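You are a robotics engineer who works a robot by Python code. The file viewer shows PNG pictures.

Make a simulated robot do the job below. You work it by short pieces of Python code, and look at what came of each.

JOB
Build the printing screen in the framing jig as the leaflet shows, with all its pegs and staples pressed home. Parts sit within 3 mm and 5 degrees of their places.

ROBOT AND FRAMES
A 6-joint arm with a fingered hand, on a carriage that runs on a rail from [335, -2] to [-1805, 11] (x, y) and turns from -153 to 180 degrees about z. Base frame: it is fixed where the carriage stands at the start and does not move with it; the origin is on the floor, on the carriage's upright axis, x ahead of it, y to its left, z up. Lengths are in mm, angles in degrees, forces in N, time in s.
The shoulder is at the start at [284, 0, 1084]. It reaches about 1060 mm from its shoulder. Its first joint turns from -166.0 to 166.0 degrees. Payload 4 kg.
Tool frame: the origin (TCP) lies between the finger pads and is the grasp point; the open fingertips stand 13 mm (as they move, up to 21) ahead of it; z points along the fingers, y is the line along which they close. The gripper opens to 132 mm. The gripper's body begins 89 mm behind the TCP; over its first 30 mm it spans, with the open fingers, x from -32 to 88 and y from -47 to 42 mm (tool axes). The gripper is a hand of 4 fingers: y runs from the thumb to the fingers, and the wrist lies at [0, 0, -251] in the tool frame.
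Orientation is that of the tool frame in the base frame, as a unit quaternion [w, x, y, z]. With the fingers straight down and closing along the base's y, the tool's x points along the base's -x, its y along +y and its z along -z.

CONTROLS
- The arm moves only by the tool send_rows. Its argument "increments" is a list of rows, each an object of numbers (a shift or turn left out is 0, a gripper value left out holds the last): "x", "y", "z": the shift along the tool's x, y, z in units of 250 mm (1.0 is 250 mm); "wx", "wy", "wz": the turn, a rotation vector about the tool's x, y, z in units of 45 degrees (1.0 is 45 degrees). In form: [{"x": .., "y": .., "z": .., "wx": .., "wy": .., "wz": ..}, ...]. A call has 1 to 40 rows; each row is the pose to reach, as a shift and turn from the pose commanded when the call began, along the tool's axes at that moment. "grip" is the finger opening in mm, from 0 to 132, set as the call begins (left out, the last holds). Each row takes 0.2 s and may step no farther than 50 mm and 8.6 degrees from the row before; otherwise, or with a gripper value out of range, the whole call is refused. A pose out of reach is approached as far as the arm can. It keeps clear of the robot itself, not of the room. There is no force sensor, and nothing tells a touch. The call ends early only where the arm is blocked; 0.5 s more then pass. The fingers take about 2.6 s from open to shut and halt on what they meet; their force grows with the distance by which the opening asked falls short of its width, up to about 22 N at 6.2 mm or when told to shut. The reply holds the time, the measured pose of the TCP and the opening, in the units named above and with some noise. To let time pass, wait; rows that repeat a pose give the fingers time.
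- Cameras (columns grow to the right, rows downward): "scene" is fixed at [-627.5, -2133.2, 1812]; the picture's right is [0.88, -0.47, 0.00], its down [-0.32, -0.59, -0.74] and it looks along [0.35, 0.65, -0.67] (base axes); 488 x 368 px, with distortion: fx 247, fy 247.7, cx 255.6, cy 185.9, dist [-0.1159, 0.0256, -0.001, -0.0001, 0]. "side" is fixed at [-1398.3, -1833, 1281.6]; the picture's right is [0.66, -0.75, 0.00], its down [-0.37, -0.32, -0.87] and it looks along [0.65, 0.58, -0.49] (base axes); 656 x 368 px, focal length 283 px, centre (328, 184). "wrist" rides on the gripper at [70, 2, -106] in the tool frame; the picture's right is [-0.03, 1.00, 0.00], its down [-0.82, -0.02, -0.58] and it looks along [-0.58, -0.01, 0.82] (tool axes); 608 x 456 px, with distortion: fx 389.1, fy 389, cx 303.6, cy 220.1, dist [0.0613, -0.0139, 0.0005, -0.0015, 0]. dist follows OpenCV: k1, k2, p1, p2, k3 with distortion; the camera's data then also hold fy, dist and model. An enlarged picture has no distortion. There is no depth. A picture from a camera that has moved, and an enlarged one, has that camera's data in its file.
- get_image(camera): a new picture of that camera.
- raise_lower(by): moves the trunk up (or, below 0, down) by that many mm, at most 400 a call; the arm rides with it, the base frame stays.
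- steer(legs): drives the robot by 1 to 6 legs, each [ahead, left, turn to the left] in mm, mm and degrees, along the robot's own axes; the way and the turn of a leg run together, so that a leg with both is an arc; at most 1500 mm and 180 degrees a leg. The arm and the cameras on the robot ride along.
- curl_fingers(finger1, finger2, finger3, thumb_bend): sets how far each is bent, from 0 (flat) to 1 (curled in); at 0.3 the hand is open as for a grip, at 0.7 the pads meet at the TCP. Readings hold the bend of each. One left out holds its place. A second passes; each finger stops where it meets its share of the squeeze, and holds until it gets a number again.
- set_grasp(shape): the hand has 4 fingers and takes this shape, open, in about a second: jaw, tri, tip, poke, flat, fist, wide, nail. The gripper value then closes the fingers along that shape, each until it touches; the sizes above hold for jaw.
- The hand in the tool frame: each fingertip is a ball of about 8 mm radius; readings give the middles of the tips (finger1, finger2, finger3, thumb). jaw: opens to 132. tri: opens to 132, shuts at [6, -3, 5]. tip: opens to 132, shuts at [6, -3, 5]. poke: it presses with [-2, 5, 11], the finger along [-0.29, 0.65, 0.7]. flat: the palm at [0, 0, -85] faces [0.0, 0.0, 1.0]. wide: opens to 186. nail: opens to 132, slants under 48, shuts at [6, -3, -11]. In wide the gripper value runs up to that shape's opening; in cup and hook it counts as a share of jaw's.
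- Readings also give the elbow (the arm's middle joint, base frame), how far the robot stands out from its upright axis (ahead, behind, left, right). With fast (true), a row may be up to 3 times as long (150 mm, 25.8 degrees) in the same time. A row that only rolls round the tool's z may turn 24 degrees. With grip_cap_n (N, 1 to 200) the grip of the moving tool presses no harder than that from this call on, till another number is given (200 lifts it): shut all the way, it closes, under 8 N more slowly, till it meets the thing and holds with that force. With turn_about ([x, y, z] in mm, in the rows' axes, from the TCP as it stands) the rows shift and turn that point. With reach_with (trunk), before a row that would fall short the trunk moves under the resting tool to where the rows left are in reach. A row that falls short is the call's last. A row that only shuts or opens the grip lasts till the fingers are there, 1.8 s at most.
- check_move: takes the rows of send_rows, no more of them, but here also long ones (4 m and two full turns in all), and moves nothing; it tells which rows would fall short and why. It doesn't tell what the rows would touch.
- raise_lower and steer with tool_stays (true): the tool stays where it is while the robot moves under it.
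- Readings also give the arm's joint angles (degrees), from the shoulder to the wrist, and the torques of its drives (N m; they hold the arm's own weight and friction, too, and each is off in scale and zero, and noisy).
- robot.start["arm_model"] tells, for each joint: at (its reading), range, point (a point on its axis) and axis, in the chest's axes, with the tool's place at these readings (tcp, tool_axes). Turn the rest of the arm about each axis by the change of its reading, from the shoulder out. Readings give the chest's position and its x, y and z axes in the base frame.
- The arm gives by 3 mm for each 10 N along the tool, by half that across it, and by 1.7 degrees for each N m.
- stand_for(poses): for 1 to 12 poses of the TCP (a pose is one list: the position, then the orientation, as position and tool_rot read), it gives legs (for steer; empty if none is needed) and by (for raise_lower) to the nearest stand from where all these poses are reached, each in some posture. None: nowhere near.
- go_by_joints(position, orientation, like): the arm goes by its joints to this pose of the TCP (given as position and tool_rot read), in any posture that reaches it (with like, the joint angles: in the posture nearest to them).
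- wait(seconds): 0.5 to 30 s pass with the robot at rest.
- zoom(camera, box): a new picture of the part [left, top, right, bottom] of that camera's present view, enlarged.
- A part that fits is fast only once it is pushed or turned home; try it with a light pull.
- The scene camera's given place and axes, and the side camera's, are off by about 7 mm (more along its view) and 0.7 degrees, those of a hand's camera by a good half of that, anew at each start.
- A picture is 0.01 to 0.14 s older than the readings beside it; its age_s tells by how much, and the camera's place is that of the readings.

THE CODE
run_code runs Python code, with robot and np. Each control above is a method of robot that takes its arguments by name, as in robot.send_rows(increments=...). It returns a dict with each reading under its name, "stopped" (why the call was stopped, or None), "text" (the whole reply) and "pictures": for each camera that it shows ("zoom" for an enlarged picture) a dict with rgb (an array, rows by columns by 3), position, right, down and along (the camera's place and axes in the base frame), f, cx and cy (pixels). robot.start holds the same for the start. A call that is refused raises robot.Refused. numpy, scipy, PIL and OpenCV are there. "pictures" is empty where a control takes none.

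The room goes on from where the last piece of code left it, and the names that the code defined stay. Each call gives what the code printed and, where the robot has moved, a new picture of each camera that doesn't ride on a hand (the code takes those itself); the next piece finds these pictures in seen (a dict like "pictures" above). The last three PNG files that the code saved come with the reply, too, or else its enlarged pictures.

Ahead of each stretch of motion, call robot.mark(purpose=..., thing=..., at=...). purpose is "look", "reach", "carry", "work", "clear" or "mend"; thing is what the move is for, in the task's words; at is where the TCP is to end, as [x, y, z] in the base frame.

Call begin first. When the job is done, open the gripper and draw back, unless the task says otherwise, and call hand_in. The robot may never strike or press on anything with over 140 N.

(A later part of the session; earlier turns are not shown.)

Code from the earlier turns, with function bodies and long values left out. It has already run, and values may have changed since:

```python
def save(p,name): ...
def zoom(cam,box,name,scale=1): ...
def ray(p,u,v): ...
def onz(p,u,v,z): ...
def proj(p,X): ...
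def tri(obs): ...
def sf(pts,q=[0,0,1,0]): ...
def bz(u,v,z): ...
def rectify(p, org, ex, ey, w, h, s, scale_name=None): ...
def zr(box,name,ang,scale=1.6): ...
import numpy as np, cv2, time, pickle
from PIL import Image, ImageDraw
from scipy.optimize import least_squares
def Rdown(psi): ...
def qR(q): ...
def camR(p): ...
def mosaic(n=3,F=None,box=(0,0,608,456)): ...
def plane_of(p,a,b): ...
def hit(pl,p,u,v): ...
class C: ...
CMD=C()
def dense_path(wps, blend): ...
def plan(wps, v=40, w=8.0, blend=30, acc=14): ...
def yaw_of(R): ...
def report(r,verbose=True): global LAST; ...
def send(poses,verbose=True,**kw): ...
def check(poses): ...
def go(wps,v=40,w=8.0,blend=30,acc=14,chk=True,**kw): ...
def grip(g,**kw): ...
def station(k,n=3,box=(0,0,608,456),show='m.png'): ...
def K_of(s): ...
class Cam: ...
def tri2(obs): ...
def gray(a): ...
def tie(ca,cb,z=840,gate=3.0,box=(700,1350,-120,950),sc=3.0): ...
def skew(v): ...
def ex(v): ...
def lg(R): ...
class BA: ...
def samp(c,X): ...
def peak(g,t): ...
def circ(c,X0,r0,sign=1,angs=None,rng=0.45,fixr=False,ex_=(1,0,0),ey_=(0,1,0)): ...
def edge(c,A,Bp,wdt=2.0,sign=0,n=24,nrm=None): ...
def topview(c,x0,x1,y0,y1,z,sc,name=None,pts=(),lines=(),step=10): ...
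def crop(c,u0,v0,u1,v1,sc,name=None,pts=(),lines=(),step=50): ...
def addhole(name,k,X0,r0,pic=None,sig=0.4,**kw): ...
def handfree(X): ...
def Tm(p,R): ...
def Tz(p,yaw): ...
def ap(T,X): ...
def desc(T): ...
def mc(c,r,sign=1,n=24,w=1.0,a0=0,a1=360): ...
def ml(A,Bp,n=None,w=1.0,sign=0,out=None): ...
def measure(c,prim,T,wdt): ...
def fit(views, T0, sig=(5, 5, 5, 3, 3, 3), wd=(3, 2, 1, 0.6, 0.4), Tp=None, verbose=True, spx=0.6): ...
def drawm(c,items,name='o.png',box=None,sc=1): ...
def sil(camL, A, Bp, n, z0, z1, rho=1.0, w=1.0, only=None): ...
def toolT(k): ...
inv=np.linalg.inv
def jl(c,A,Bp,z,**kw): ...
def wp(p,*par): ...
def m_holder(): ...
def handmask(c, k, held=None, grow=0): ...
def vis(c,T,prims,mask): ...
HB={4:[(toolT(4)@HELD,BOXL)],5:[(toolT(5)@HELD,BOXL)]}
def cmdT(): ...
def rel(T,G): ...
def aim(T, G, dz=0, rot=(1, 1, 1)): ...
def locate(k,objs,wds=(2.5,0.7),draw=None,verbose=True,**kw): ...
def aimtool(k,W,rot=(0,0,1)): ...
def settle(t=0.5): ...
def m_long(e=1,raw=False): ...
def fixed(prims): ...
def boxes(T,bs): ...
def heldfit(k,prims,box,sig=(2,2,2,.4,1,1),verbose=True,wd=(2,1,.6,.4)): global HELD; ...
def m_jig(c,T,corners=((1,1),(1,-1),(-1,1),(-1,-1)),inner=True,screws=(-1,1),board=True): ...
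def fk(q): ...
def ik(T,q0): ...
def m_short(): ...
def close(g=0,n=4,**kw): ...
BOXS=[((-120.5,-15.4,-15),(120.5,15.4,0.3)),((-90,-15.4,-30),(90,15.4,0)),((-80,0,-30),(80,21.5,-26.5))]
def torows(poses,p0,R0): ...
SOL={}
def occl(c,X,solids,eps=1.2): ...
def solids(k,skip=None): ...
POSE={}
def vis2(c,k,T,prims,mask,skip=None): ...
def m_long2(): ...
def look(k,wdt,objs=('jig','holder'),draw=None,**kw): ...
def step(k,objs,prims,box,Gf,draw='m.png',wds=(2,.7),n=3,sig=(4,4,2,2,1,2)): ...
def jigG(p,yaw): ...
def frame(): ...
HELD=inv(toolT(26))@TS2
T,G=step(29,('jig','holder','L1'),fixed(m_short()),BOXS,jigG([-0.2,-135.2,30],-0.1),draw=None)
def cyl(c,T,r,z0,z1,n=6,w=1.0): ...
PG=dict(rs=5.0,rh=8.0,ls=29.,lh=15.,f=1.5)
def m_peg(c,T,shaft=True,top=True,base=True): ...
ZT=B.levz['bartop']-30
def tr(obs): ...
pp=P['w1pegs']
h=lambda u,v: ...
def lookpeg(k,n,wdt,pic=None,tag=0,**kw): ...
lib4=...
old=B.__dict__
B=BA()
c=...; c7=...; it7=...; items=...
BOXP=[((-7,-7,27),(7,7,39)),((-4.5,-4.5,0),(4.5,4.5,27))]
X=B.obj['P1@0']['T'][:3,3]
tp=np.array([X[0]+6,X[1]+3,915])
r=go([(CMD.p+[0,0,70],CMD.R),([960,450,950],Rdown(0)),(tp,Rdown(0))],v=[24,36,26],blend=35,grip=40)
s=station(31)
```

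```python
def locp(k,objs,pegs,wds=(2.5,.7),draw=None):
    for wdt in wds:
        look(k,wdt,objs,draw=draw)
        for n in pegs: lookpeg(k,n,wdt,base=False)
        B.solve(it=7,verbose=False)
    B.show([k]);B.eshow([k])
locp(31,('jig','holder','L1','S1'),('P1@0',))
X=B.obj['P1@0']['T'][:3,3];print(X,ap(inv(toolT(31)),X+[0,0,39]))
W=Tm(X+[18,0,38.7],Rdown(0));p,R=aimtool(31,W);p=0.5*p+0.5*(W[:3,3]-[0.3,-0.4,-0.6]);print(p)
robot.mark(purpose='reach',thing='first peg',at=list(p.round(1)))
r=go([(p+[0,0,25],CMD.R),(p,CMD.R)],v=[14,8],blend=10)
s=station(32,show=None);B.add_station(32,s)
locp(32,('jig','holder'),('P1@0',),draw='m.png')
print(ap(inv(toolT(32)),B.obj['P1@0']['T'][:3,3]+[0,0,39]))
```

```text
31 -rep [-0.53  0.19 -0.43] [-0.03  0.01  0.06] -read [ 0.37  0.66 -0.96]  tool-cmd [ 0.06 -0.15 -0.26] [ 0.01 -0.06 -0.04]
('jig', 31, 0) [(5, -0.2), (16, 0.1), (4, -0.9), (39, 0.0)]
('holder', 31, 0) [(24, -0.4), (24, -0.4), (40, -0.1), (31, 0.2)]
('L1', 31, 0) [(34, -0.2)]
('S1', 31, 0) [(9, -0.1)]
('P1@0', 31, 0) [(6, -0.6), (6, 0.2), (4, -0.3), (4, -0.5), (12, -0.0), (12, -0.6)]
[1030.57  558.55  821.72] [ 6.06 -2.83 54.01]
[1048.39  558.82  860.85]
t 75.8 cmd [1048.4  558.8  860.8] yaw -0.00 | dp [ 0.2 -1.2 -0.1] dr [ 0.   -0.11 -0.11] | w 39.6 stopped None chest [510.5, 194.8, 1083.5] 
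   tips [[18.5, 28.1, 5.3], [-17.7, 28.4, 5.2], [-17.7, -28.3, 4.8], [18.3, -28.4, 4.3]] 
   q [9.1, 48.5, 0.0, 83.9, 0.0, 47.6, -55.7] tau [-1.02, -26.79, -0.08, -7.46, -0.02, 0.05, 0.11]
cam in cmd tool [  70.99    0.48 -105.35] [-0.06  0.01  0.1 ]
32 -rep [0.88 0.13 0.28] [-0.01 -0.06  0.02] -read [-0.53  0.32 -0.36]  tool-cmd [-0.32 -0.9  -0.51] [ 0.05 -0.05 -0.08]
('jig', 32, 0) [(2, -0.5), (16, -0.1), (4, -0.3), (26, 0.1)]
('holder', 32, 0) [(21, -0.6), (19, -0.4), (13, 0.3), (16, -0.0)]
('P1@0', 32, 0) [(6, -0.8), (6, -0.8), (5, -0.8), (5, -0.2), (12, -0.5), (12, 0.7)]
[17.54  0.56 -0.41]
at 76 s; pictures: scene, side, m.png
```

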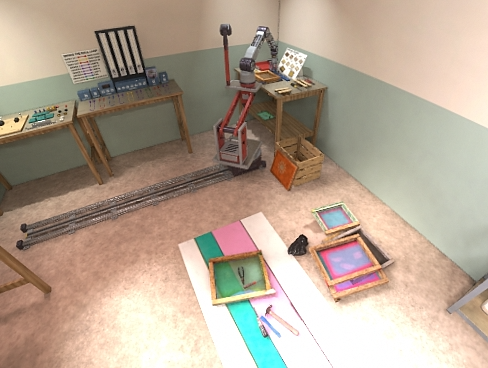

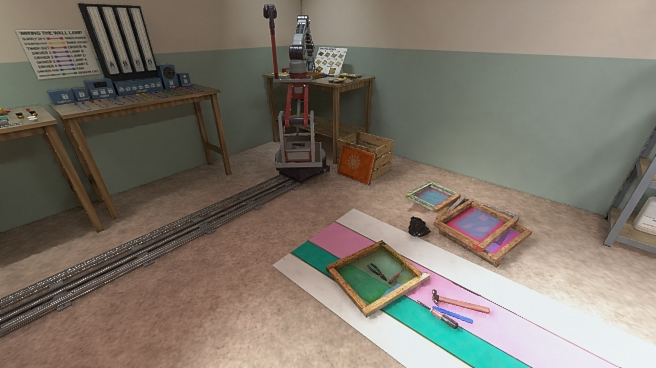

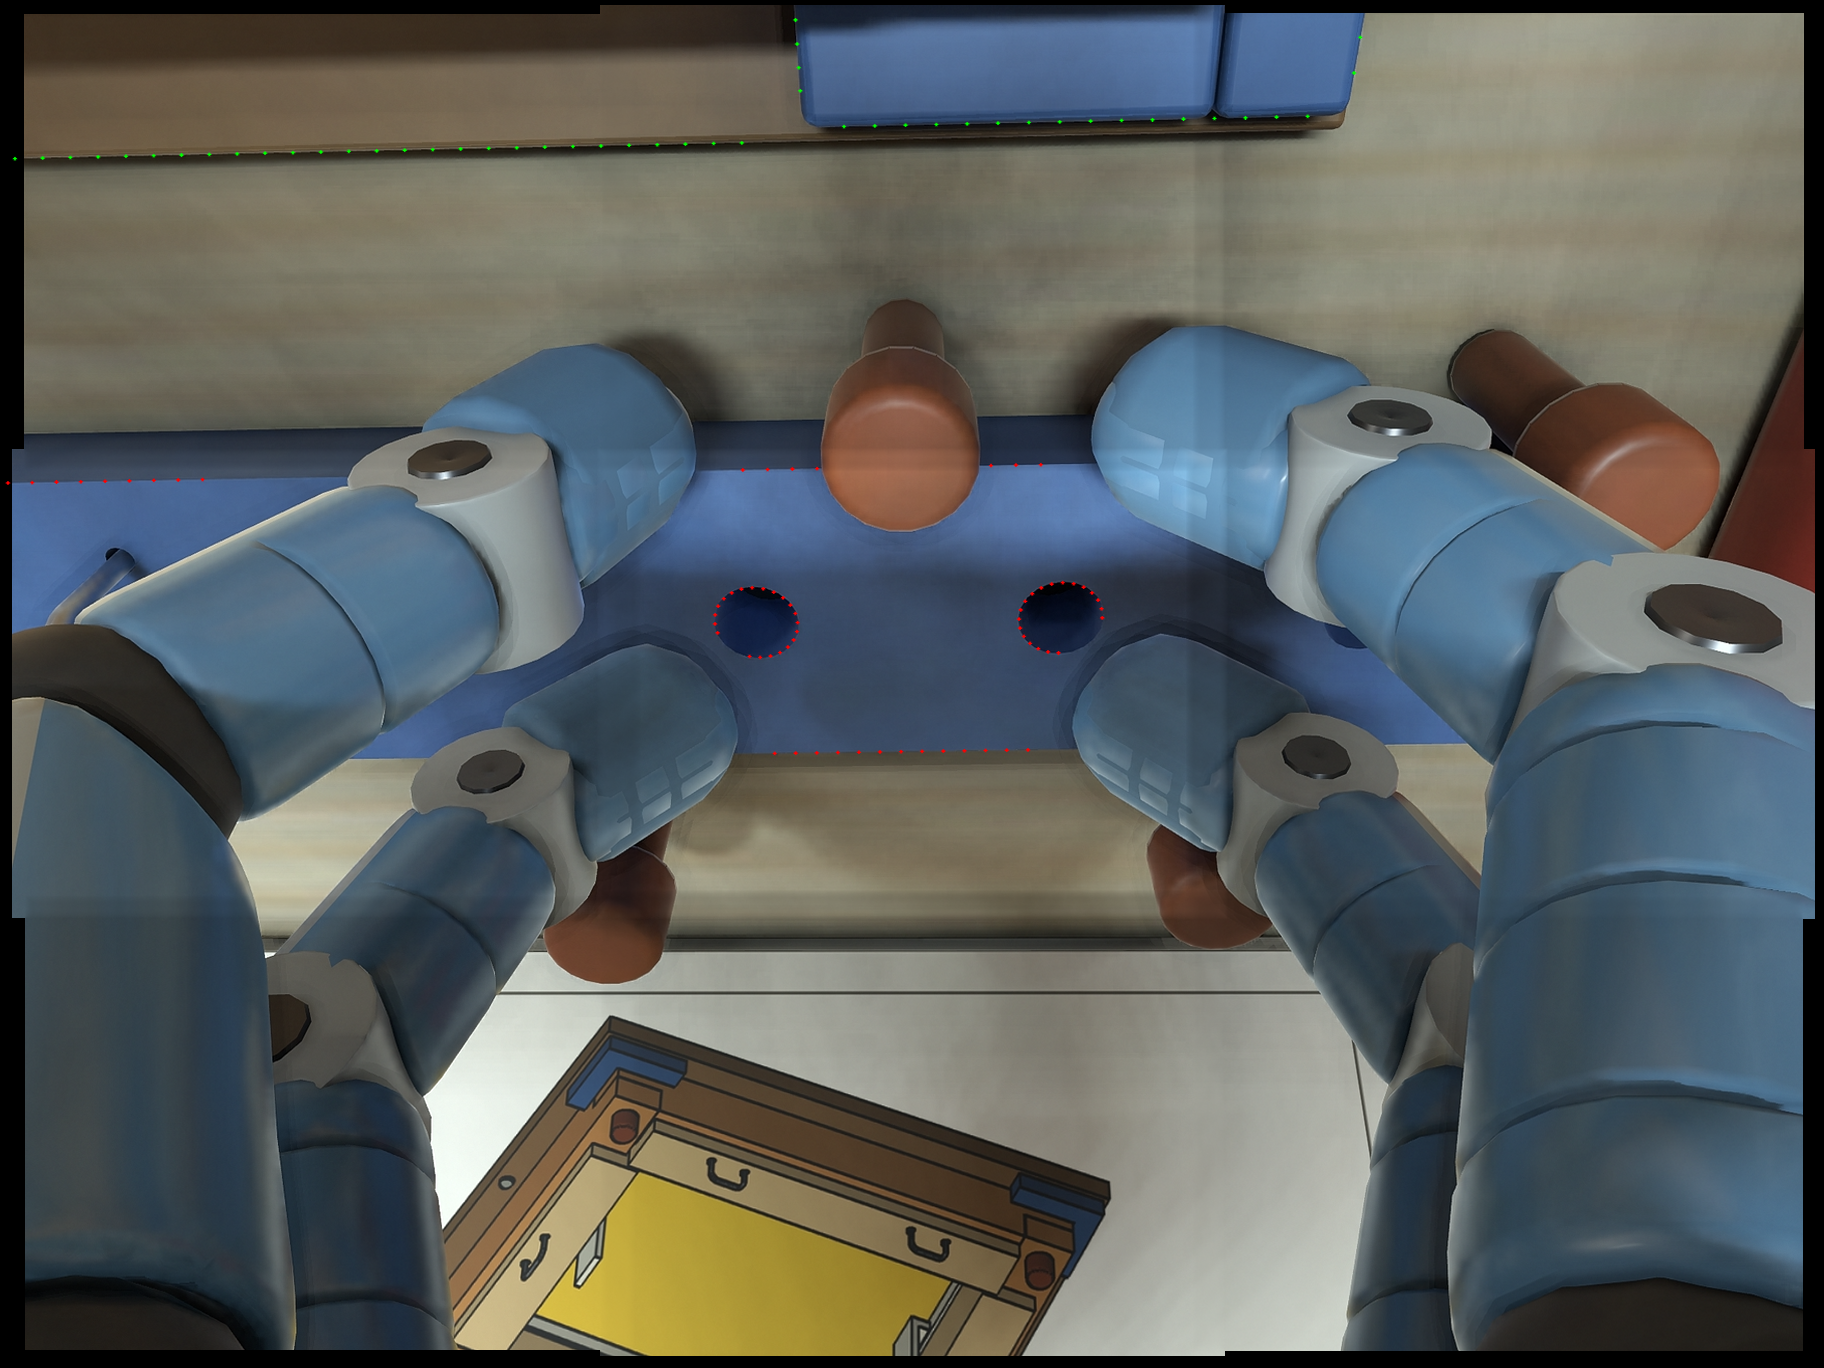

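```python
r=close(0,n=6,grip_cap_n=7)
s=station(33);B.add_station(33,s)
```

```text
t 78.1 cmd [1048.4  558.8  860.8] yaw -0.00 | dp [ 0.4 -1.   0.4] dr [ 0.   -0.11 -0.11] | w 7.0 stopped None chest [510.5, 194.8, 1083.5] 
   tips [[18.0, 12.7, 6.3], [-17.9, 6.2, 3.0], [-18.6, -6.6, 3.8], [18.2, -13.8, 4.6]] 
   q [9.1, 48.5, 0.0, 83.8, 0.0, 47.6, -55.7] tau [-0.98, -27.24, 0.33, -7.53, -0.03, 0.11, 0.06]
cam in cmd tool [  70.79    0.68 -105.75] [-0.09 -0.04  0.09]
at 78 s; pictures: scene, side, m.png
```

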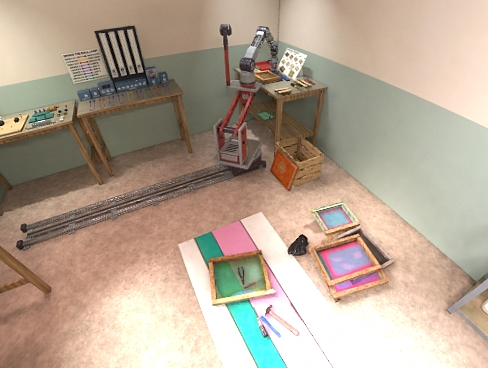

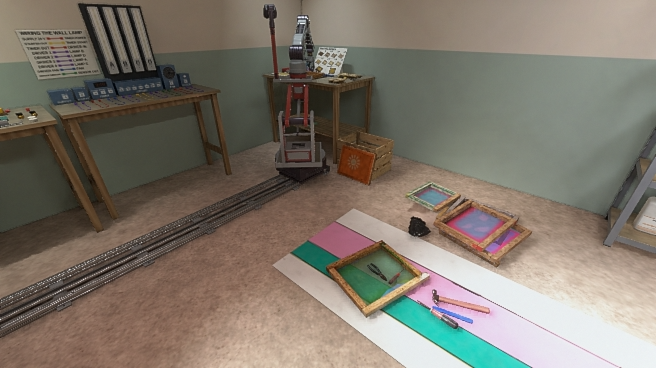

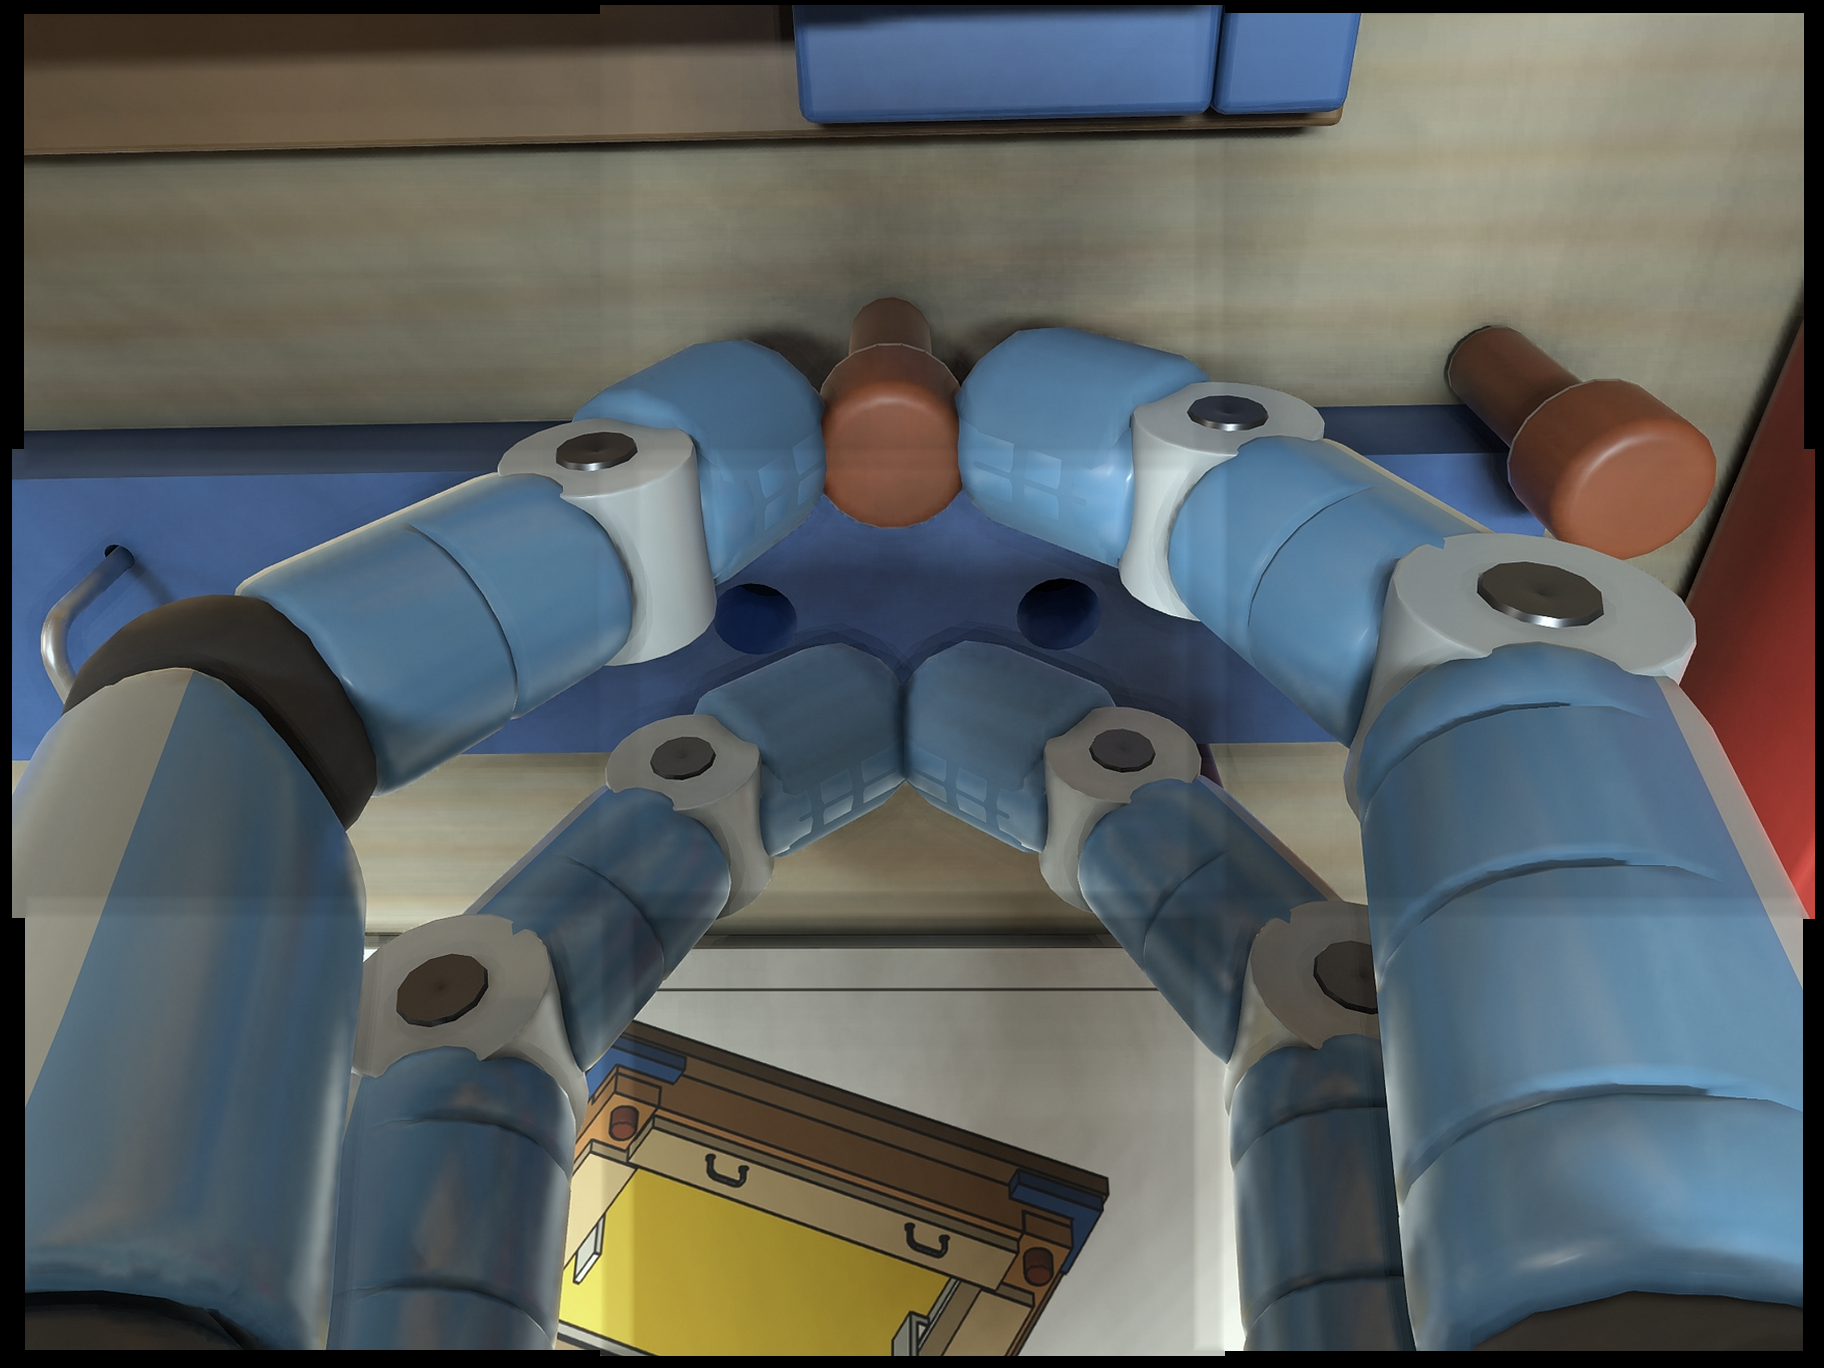

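```python
B.par['pbz']=[0,1.]
def m_peg(c,T,shaft=True,top=True,base=True,head=True):
    g=PG;L=g['ls']+g['lh'];pr=[]
    h,a0=cyl(c,T,g['rh'],g['ls']+1.0,L-3)
    if head: pr+=[wp(q,('prh',q['out'][0])) for q in h]
    o=ap(inv(T),c.p);hid=(g['rh']+1)*(o[2]-g['ls'])/np.hypot(o[0],o[1])*0.8
    if shaft and g['ls']-hid>4:
        s_,_=cyl(c,T,g['rs'],2,g['ls']-hid);pr+=[wp(q,('prs',q['out'][0])) for q in s_]
    if top:
        q=mc((0,0,L-.3),g['rh']-.55,sign=0,n=14,a0=a0+130,a1=a0+230);pr.append(wp(q,('ptz',(0,0,1))))
    q=mc((0,0,g['ls']+.2),g['rh']-.05,sign=0,n=14,a0=a0-55,a1=a0+55);pr.append(wp(q,('phz',(0,0,1))))
    if base:
        q=mc((0,0,1.0),g['rs'],sign=0,n=14,a0=a0-75,a1=a0+75);pr.append(wp(q,('pbz',(0,0,1))))
    return pr
for wdt in (1,.5):
    for k in (31,32): lookpeg(k,'P1@0',wdt)
    B.solve(it=7,verbose=False)
print({k:round(B.par[k][0],2) for k in ('prh','prs','ptz','phz','pbz')});B.eshow([32])
HB[33]=boxes(B.obj['P1@0']['T'],BOXP);SOL['P1@0']=(BOXP,0,32)
locate(33,('jig','holder'))
def pegfit(k,sig=(1.5,1.5,.4,4,4,.001),wd=(1.5,1,.6,.4),c=None,draw=None,**kw):
    global HELD
    c=c or B.C(k);T0=toolT(k)@HELD
    z=T0[:3,2];T0=Tm(T0[:3,3],ex(np.cross([0,0,1],z)))
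    # fit about the pinch point, 34 mm up the peg
    O=Tz([0,0,34],0);pr=[dict(p,X=p['X']-[0,0,34]) for p in fixed(m_peg(c,T0,head=False,**kw))]
    T=fit([(c,pr)],T0@O,sig=sig,wd=wd,verbose=2)@inv(O);HELD=inv(toolT(k))@T;HB[k]=boxes(T,BOXP)
    if draw:
        u=c.proj(ap(T,[0,0,20]))[0].astype(int);drawm(c,[(T@O,pr)],draw,box=(max(0,u[0]-150),max(0,u[1]-200),u[0]+150,u[1]+170),sc=2.5)
    return T
HELD=inv(toolT(33))@B.obj['P1@0']['T']
T=pegfit(33,draw='o.png');print(desc(T),ap(inv(toolT(33)),ap(T,[0,0,39])))
# tray
c1,c5,c31=B.C(1),B.C(5),B.C(31)
print('tray bottom',c31.onz((1632,15),ZT),c31.onz((1510,440),ZT),c5.onz((600,1088),ZT))
o=c31.p;d=c31.rays([(1790,15),(1625,520)]);n=np.cross(*d)
print('rim',c5.onplane((600,1210),o,n),c5.onplane((800,1208),o,n),c1.onplane((1300,1030),o,n),c1.onplane((1442,927),o,n))
```

```text
{'prh': np.float64(0.04), 'prs': np.float64(0.03), 'ptz': np.float64(0.04), 'phz': np.float64(-0.01), 'pbz': np.float64(1.04)}
('jig', 32, 0) [(2, -0.5), (16, -0.1), (4, -0.4), (26, 0.1)]
('holder', 32, 0) [(21, -0.6), (19, -0.4), (13, 0.3), (16, 0.0)]
('P1@0', 32, 0) [(6, -0.5), (6, -0.9), (6, -0.5), (6, -0.2), (14, -0.3), (14, 1.0), (14, 0.1)]
mount [1.95 2.24 1.79] [ 0.81 -0.19 -0.11]
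33 -rep [0.87 0.04 0.26] [-0.01 -0.03  0.02] -read [-0.5   0.29 -0.46]  tool-cmd [-0.09 -0.73 -0.1 ] [ 0.08 -0.07 -0.07]
('jig', 33, 0) [(2, -0.4), (16, -0.1), (4, -0.4), (26, 0.1)]
('holder', 33, 0) [(20, -0.5), (17, -0.4), (7, 0.4), (18, 0.0)]
p [1030.3   557.74  856.11] rpy [-1.28 -0.36  0.  ] | n 54 med px 0.21 inl 0.94 sd [0.13 0.06 0.27 0.14 0.15 0.  ]
   per prim [(6, -0.4), (6, -0.2), (14, -0.2), (14, -0.2), (14, 0.0)]
p [1030.51  556.98  822.12] rpy [-1.28 -0.36  0.  ] [18.03 -0.26 -0.38]
tray bottom [991.86 671.27 821.71] [1060.17  671.09  821.71] [1070.63  672.08  821.71]
rim [1062.07  672.    859.89] [1007.33  669.31  861.6 ] [1043.62  657.36  881.58] [962.81 664.52 866.99]
at 78 s; pictures: o.png
```

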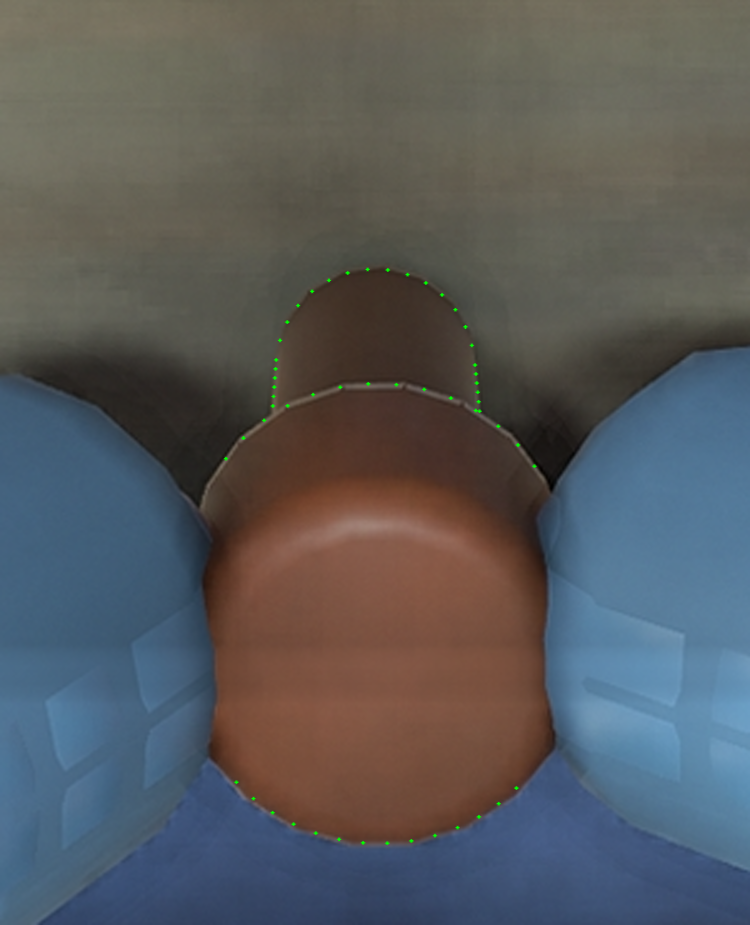

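```python
LF=np.array([X for n,X in B.pts.items() if not isinstance(n,str) and X[0]>1140 and X[2]>835 and 230<X[1]<600 and B.err.get((n,1),9)<1.5])
f=least_squares(lambda a:LF[:,0]-a[0]-a[1]*(LF[:,2]-822)-a[2]*(LF[:,1]-430),[1137,.6,0],loss='cauchy',f_scale=.5);print('leaflet x = ',f.x,len(LF))
def holes():
    o=B.obj
    return dict(FL=(ap(o['S1']['T'],[-105,0,0]),ap(o['L1']['T'],[135,0,0])),NL=(ap(o['S1']['T'],[105,0,0]),ap(o['L2']['T'],[-135,0,0])),FR=(ap(o['S2']['T'],[105,0,0]),ap(o['L1']['T'],[-135,0,0])),NR=(ap(o['S2']['T'],[-105,0,0]),ap(o['L2']['T'],[135,0,0])))
for n,(a,b_) in holes().items(): print(n,a,b_-a)
def hole(n): a,b_=holes()[n];return 0.55*a+0.45*b_
H=hole('FL');tp=CMD.p+(H-T[:3,3]);print(tp)
robot.mark(purpose='carry',thing='first peg',at=list((tp-[0,0,27]).round(1)))
r=go([(CMD.p+[0,0,66],CMD.R),(tp+[0,0,26],CMD.R),(tp+[0,0,5.5],CMD.R)],v=[16,22,8],blend=16)
def pegstep(k,objs,hn,draw='o.png',wds=(2.5,.7),box=(0,0,608,456)):
    s=station(k,show=None,box=box);B.add_station(k,s);HB[k]=boxes(toolT(k)@HELD,BOXP)
    locate(k,objs,wds=wds,draw='m.png')
    T=pegfit(k,draw=draw,sig=(1,1,.4,3,3,.001));H=hole(hn);print('base-hole',(T[:3,3]-H).round(2),'vs upper',(T[:3,3]-holes()[hn][0]).round(2),'top in tool',ap(HELD,[0,0,39]).round(2));return T,H
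T,H=pegstep(34,('jig','holder','L1','S1'),'FL')
```

```text
leaflet x =  [1131.81    0.58    0.02] 133
FL [973.5  572.85 863.84] [0.41 0.78 0.06]
NL [763.5  574.72 863.85] [-0.54  1.04 -0.12]
FR [971.85 303.95 863.89] [ 0.84 -0.32 -0.09]
NR [761.86 305.36 863.89] [-0.47  0.41 -0.11]
[991.56 575.04 902.59]
t 80.7 cmd [991.6 575.  908.1] yaw -0.00 | dp [-0.3  0.9 -2.2] dr [ 0.   -0.11 -0.11] | w 7.0 stopped None chest [510.5, 194.8, 1083.5] 
   tips [[18.0, 12.7, 6.3], [-17.9, 6.2, 3.0], [-18.6, -6.6, 3.8], [18.2, -13.8, 4.6]] 
   q [4.7, 40.7, 0.0, 91.1, -0.1, 48.1, -51.4] tau [-0.88, -24.97, -0.02, -7.41, 0.0, 0.04, 0.08]
cam in cmd tool [  69.36    2.16 -104.91] [-0.04 -0.08 -0.01]
mount [1.95 2.22 1.78] [ 0.81 -0.19 -0.1 ]
34 -rep [-0.56  0.09  0.27] [ 0.01 -0.06 -0.04] -read [ 0.29 -0.07  1.34]  tool-cmd [ 0.04  0.79 -0.86] [ 0.04 -0.14 -0.04]
('jig', 34, 0) [(10, -0.1), (4, -0.4), (21, 0.6)]
('holder', 34, 0) [(9, -0.2), (5, 0.3), (19, 0.3), (3, -0.0)]
('L1', 34, 0) [(24, 0.0), (24, -0.0), (19, 0.9), (30, -0.9), (5, 0.2), (31, -0.6)]
('S1', 34, 0) [(13, 0.0), (6, -0.9), (6, -0.2)]
p [973.64 575.45 902.46] rpy [-1.34 -0.11  0.01] | n 54 med px 0.22 inl 1.00 sd [0.12 0.05 0.26 0.13 0.15 0.  ]
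   per prim [(6, -0.1), (6, 0.1), (14, 0.0), (14, 0.1), (14, 0.1)]
base-hole [-0.03  1.45  4.66] vs upper [0.17 1.7  4.68] top in tool [17.96 -0.27 -0.26]
at 81 s; pictures: scene, side, m.png, o.png
```

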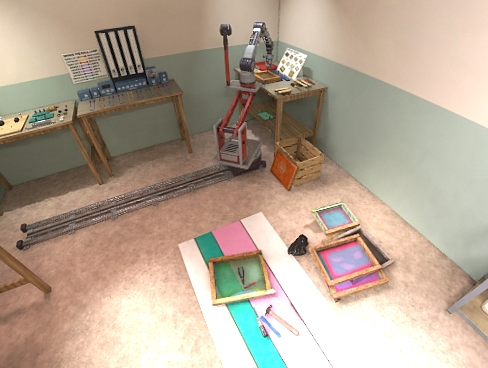

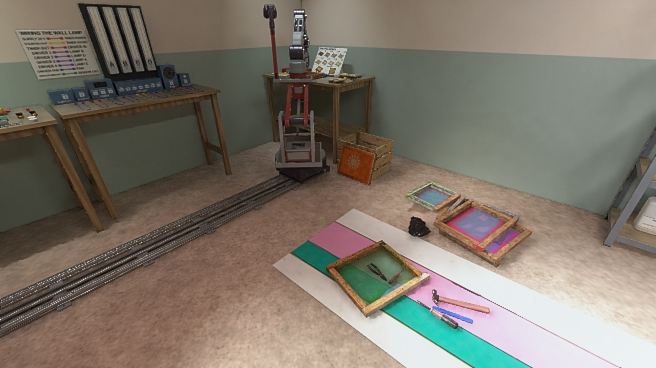

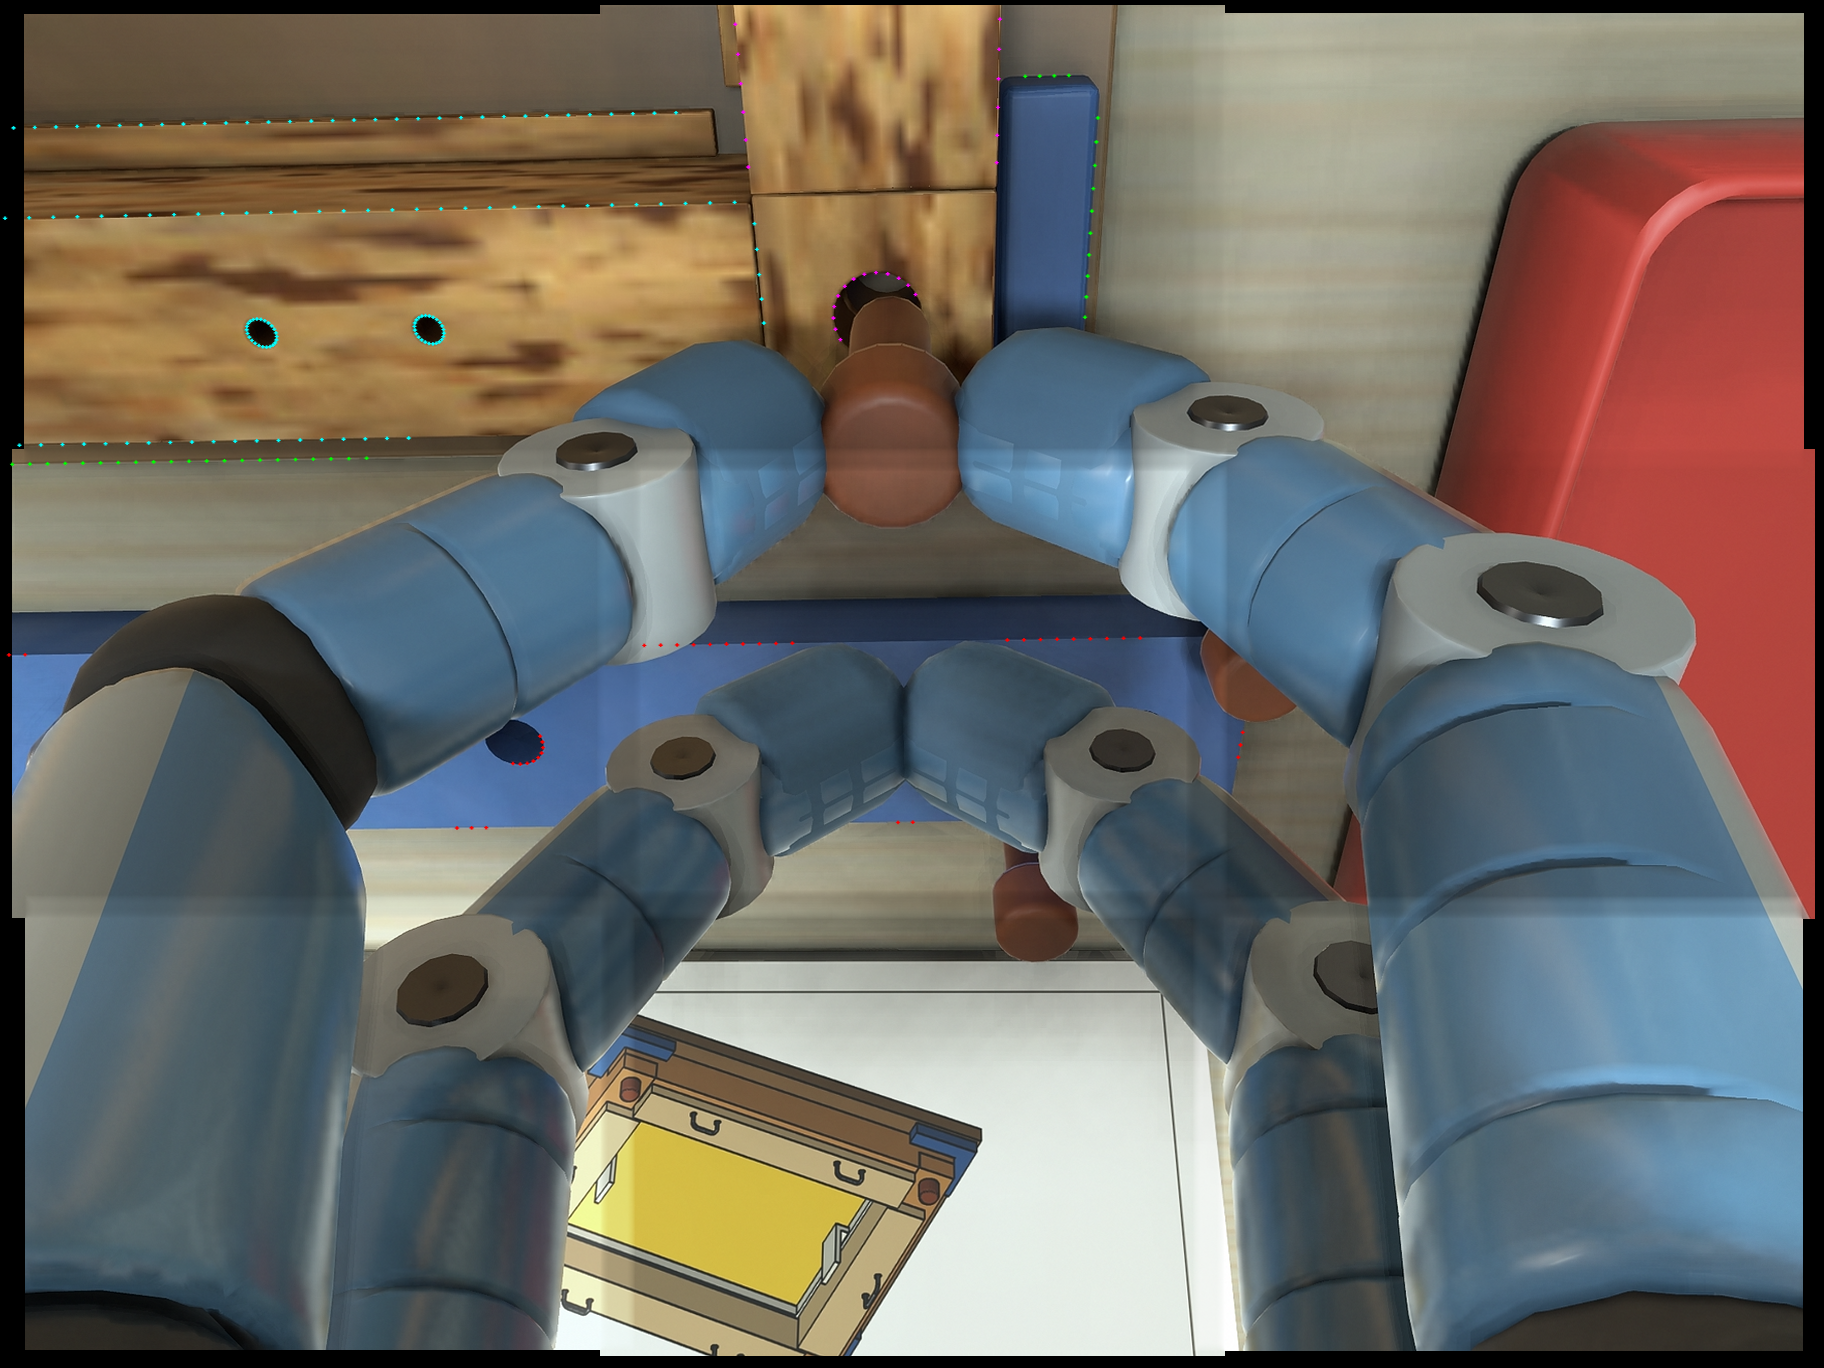

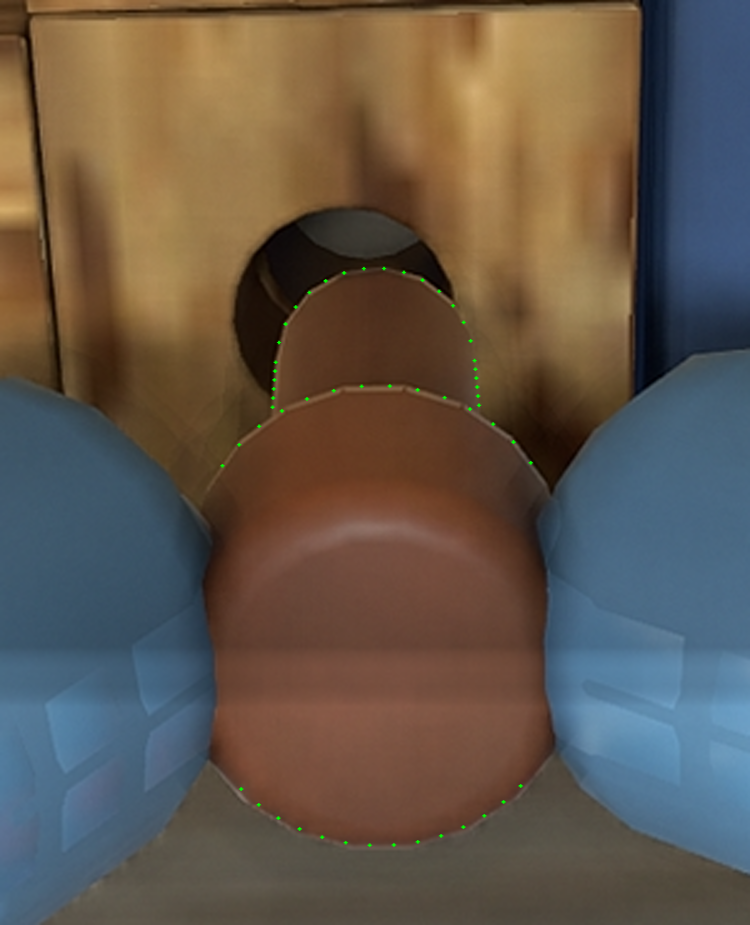

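```python
robot.mark(purpose='work',thing='first peg',at=[991.6,574,875])
r=go([(CMD.p+[0,-1.1,-1.5],CMD.R),(CMD.p+[0,-1.1,-10],CMD.R)],v=[1.5,2.5],blend=0.7)
s=station(35,show=None,box=(200,40,400,190));B.add_station(35,s)
Image.fromarray(s['rgb']).resize((1200,900),Image.LANCZOS).save('m.png')
```

```text
t 82.1 cmd [991.6 573.9 898.1] yaw -0.00 | dp [-0.5  1.3 -0.1] dr [ 0.   -0.11 -0.11] | w 7.0 stopped None chest [510.5, 194.8, 1083.5] 
   tips [[18.0, 12.7, 6.3], [-17.9, 6.2, 3.0], [-18.6, -6.6, 3.8], [18.2, -13.8, 4.6]] 
   q [4.8, 41.3, 0.0, 91.6, 0.0, 47.0, -51.4] tau [-0.97, -25.51, -0.13, -7.25, -0.08, 0.11, 0.1]
cam in cmd tool [  70.86    2.56 -107.31] [-0.06 -0.04  0.01]
at 82 s; pictures: scene, side, m.png
```

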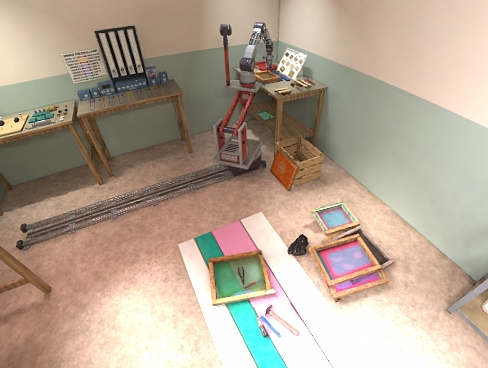

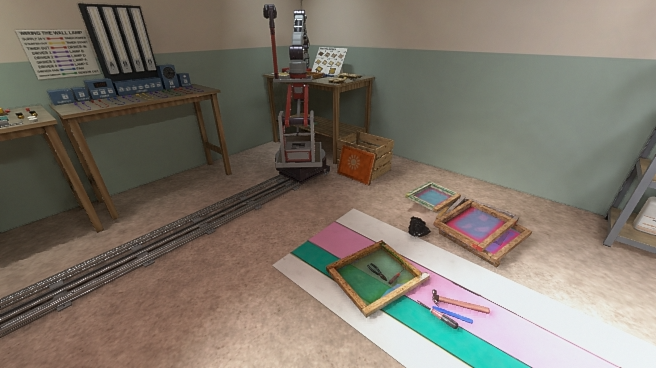

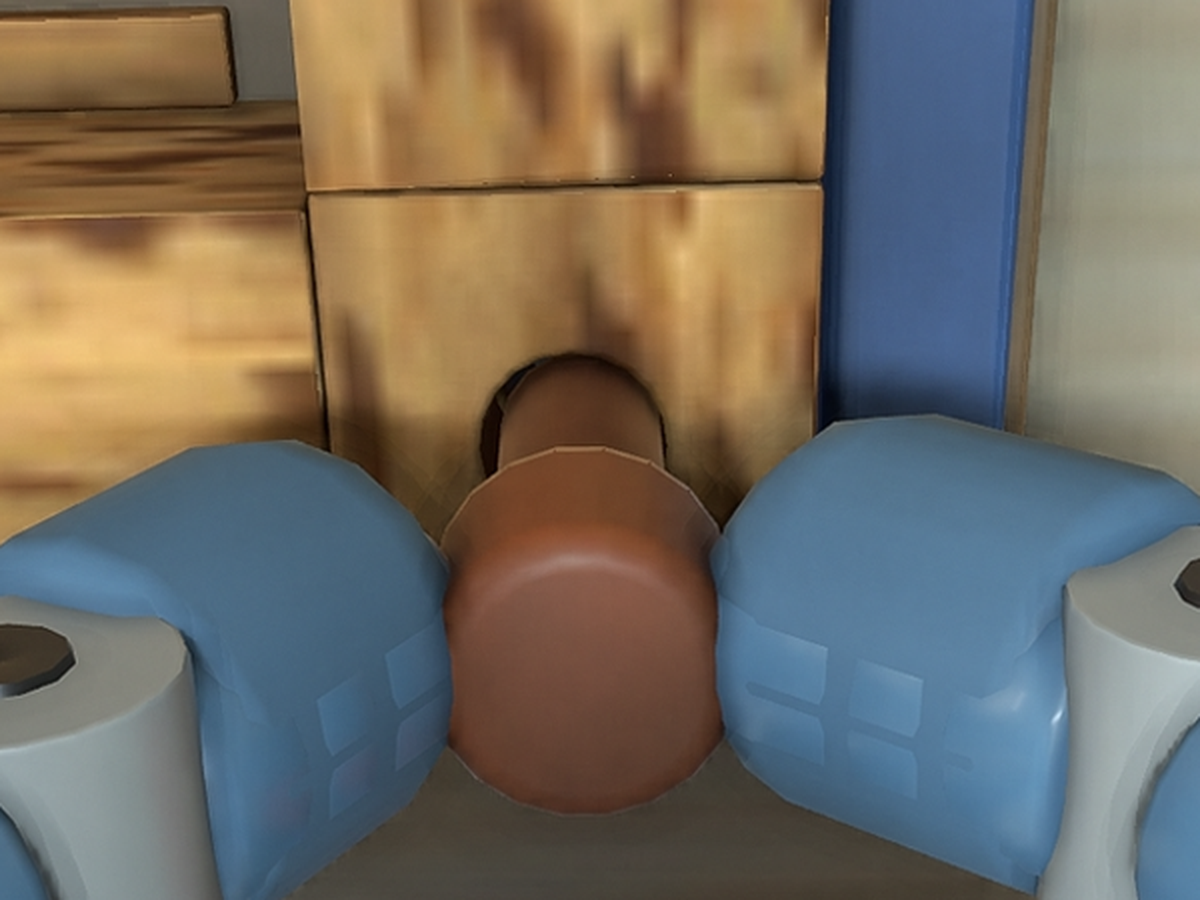

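```python
r=go([(CMD.p+[0.2,-0.9,-22.5],CMD.R)],v=3.5,grip=0,grip_cap_n=14)
s=station(36,show=None);B.add_station(36,s);HB[36]=boxes(toolT(36)@HELD,BOXP)
locate(36,('jig','holder','L1','S1'),draw='m.png');frame()
T=pegfit(36,draw='o.png',sig=(1,1,3,1,1,.001),shaft=False,base=False);print(T[:3,3]-hole('FL'),ap(HELD,[0,0,39]))
```

```text
t 83.7 cmd [991.8 573.  875.6] yaw -0.00 | dp [0.  1.  6.6] dr [0.34 0.11 0.  ] | w 7.7 stopped None chest [510.1, 194.5, 1083.7] 
   tips [[18.3, 12.6, 5.1], [-17.9, 5.1, 4.3], [-18.1, -5.5, 3.5], [18.1, -12.2, 4.2]] 
   q [5.0, 42.9, 0.0, 91.7, 0.4, 45.4, -51.9] tau [-0.4, -17.04, 0.12, -3.69, -0.07, -0.17, 0.03]
cam in cmd tool [  69.76    1.86 -112.91] [-0.23  0.16  0.06]
mount [1.93 2.22 1.78] [ 0.8  -0.19 -0.11]
36 -rep [ 0.65 -0.04 -0.67] [ 0.03 -0.05  0.  ] -read [ 0.34 -0.23 -0.71]  tool-cmd [0.38 0.73 5.9 ] [ 0.25  0.11 -0.05]
('jig', 36, 0) [(8, 0.0), (4, -1.7), (4, -0.6), (1, -0.3)]
('holder', 36, 0) [(9, -0.3), (9, 0.1), (17, 0.0), (8, 0.2)]
('L1', 36, 0) [(24, 0.1), (24, 0.1), (10, 0.7), (25, -0.7), (2, -1.1), (26, -0.5)]
('S1', 36, 0) [(3, -0.7), (7, -1.8), (7, -1.0)]
L1 off [ 0.28 -0.39 -0.21] deg [0.03 0.02 0.08]
L2 off [-0.94  0.68 -0.3 ] deg [ 0.   -0.01  0.01]
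S1 off [-0.37 -0.53 -0.18] deg [ 0.01 -0.   -0.17]
S2 off [-0.29  0.06 -0.24] deg [ 0.01 -0.01 -0.04]
p [973.89 574.27 879.79] rpy [-1.22  0.38 -0.  ] | n 28 med px 0.19 inl 0.89 sd [0.25 0.06 0.52 0.68 0.96 0.  ]
   per prim [(14, -0.1), (14, -0.0)]
[ -0.03   0.32 -18.04] [18.22  0.6  -3.26]
at 84 s; pictures: scene, side, m.png, o.png
```

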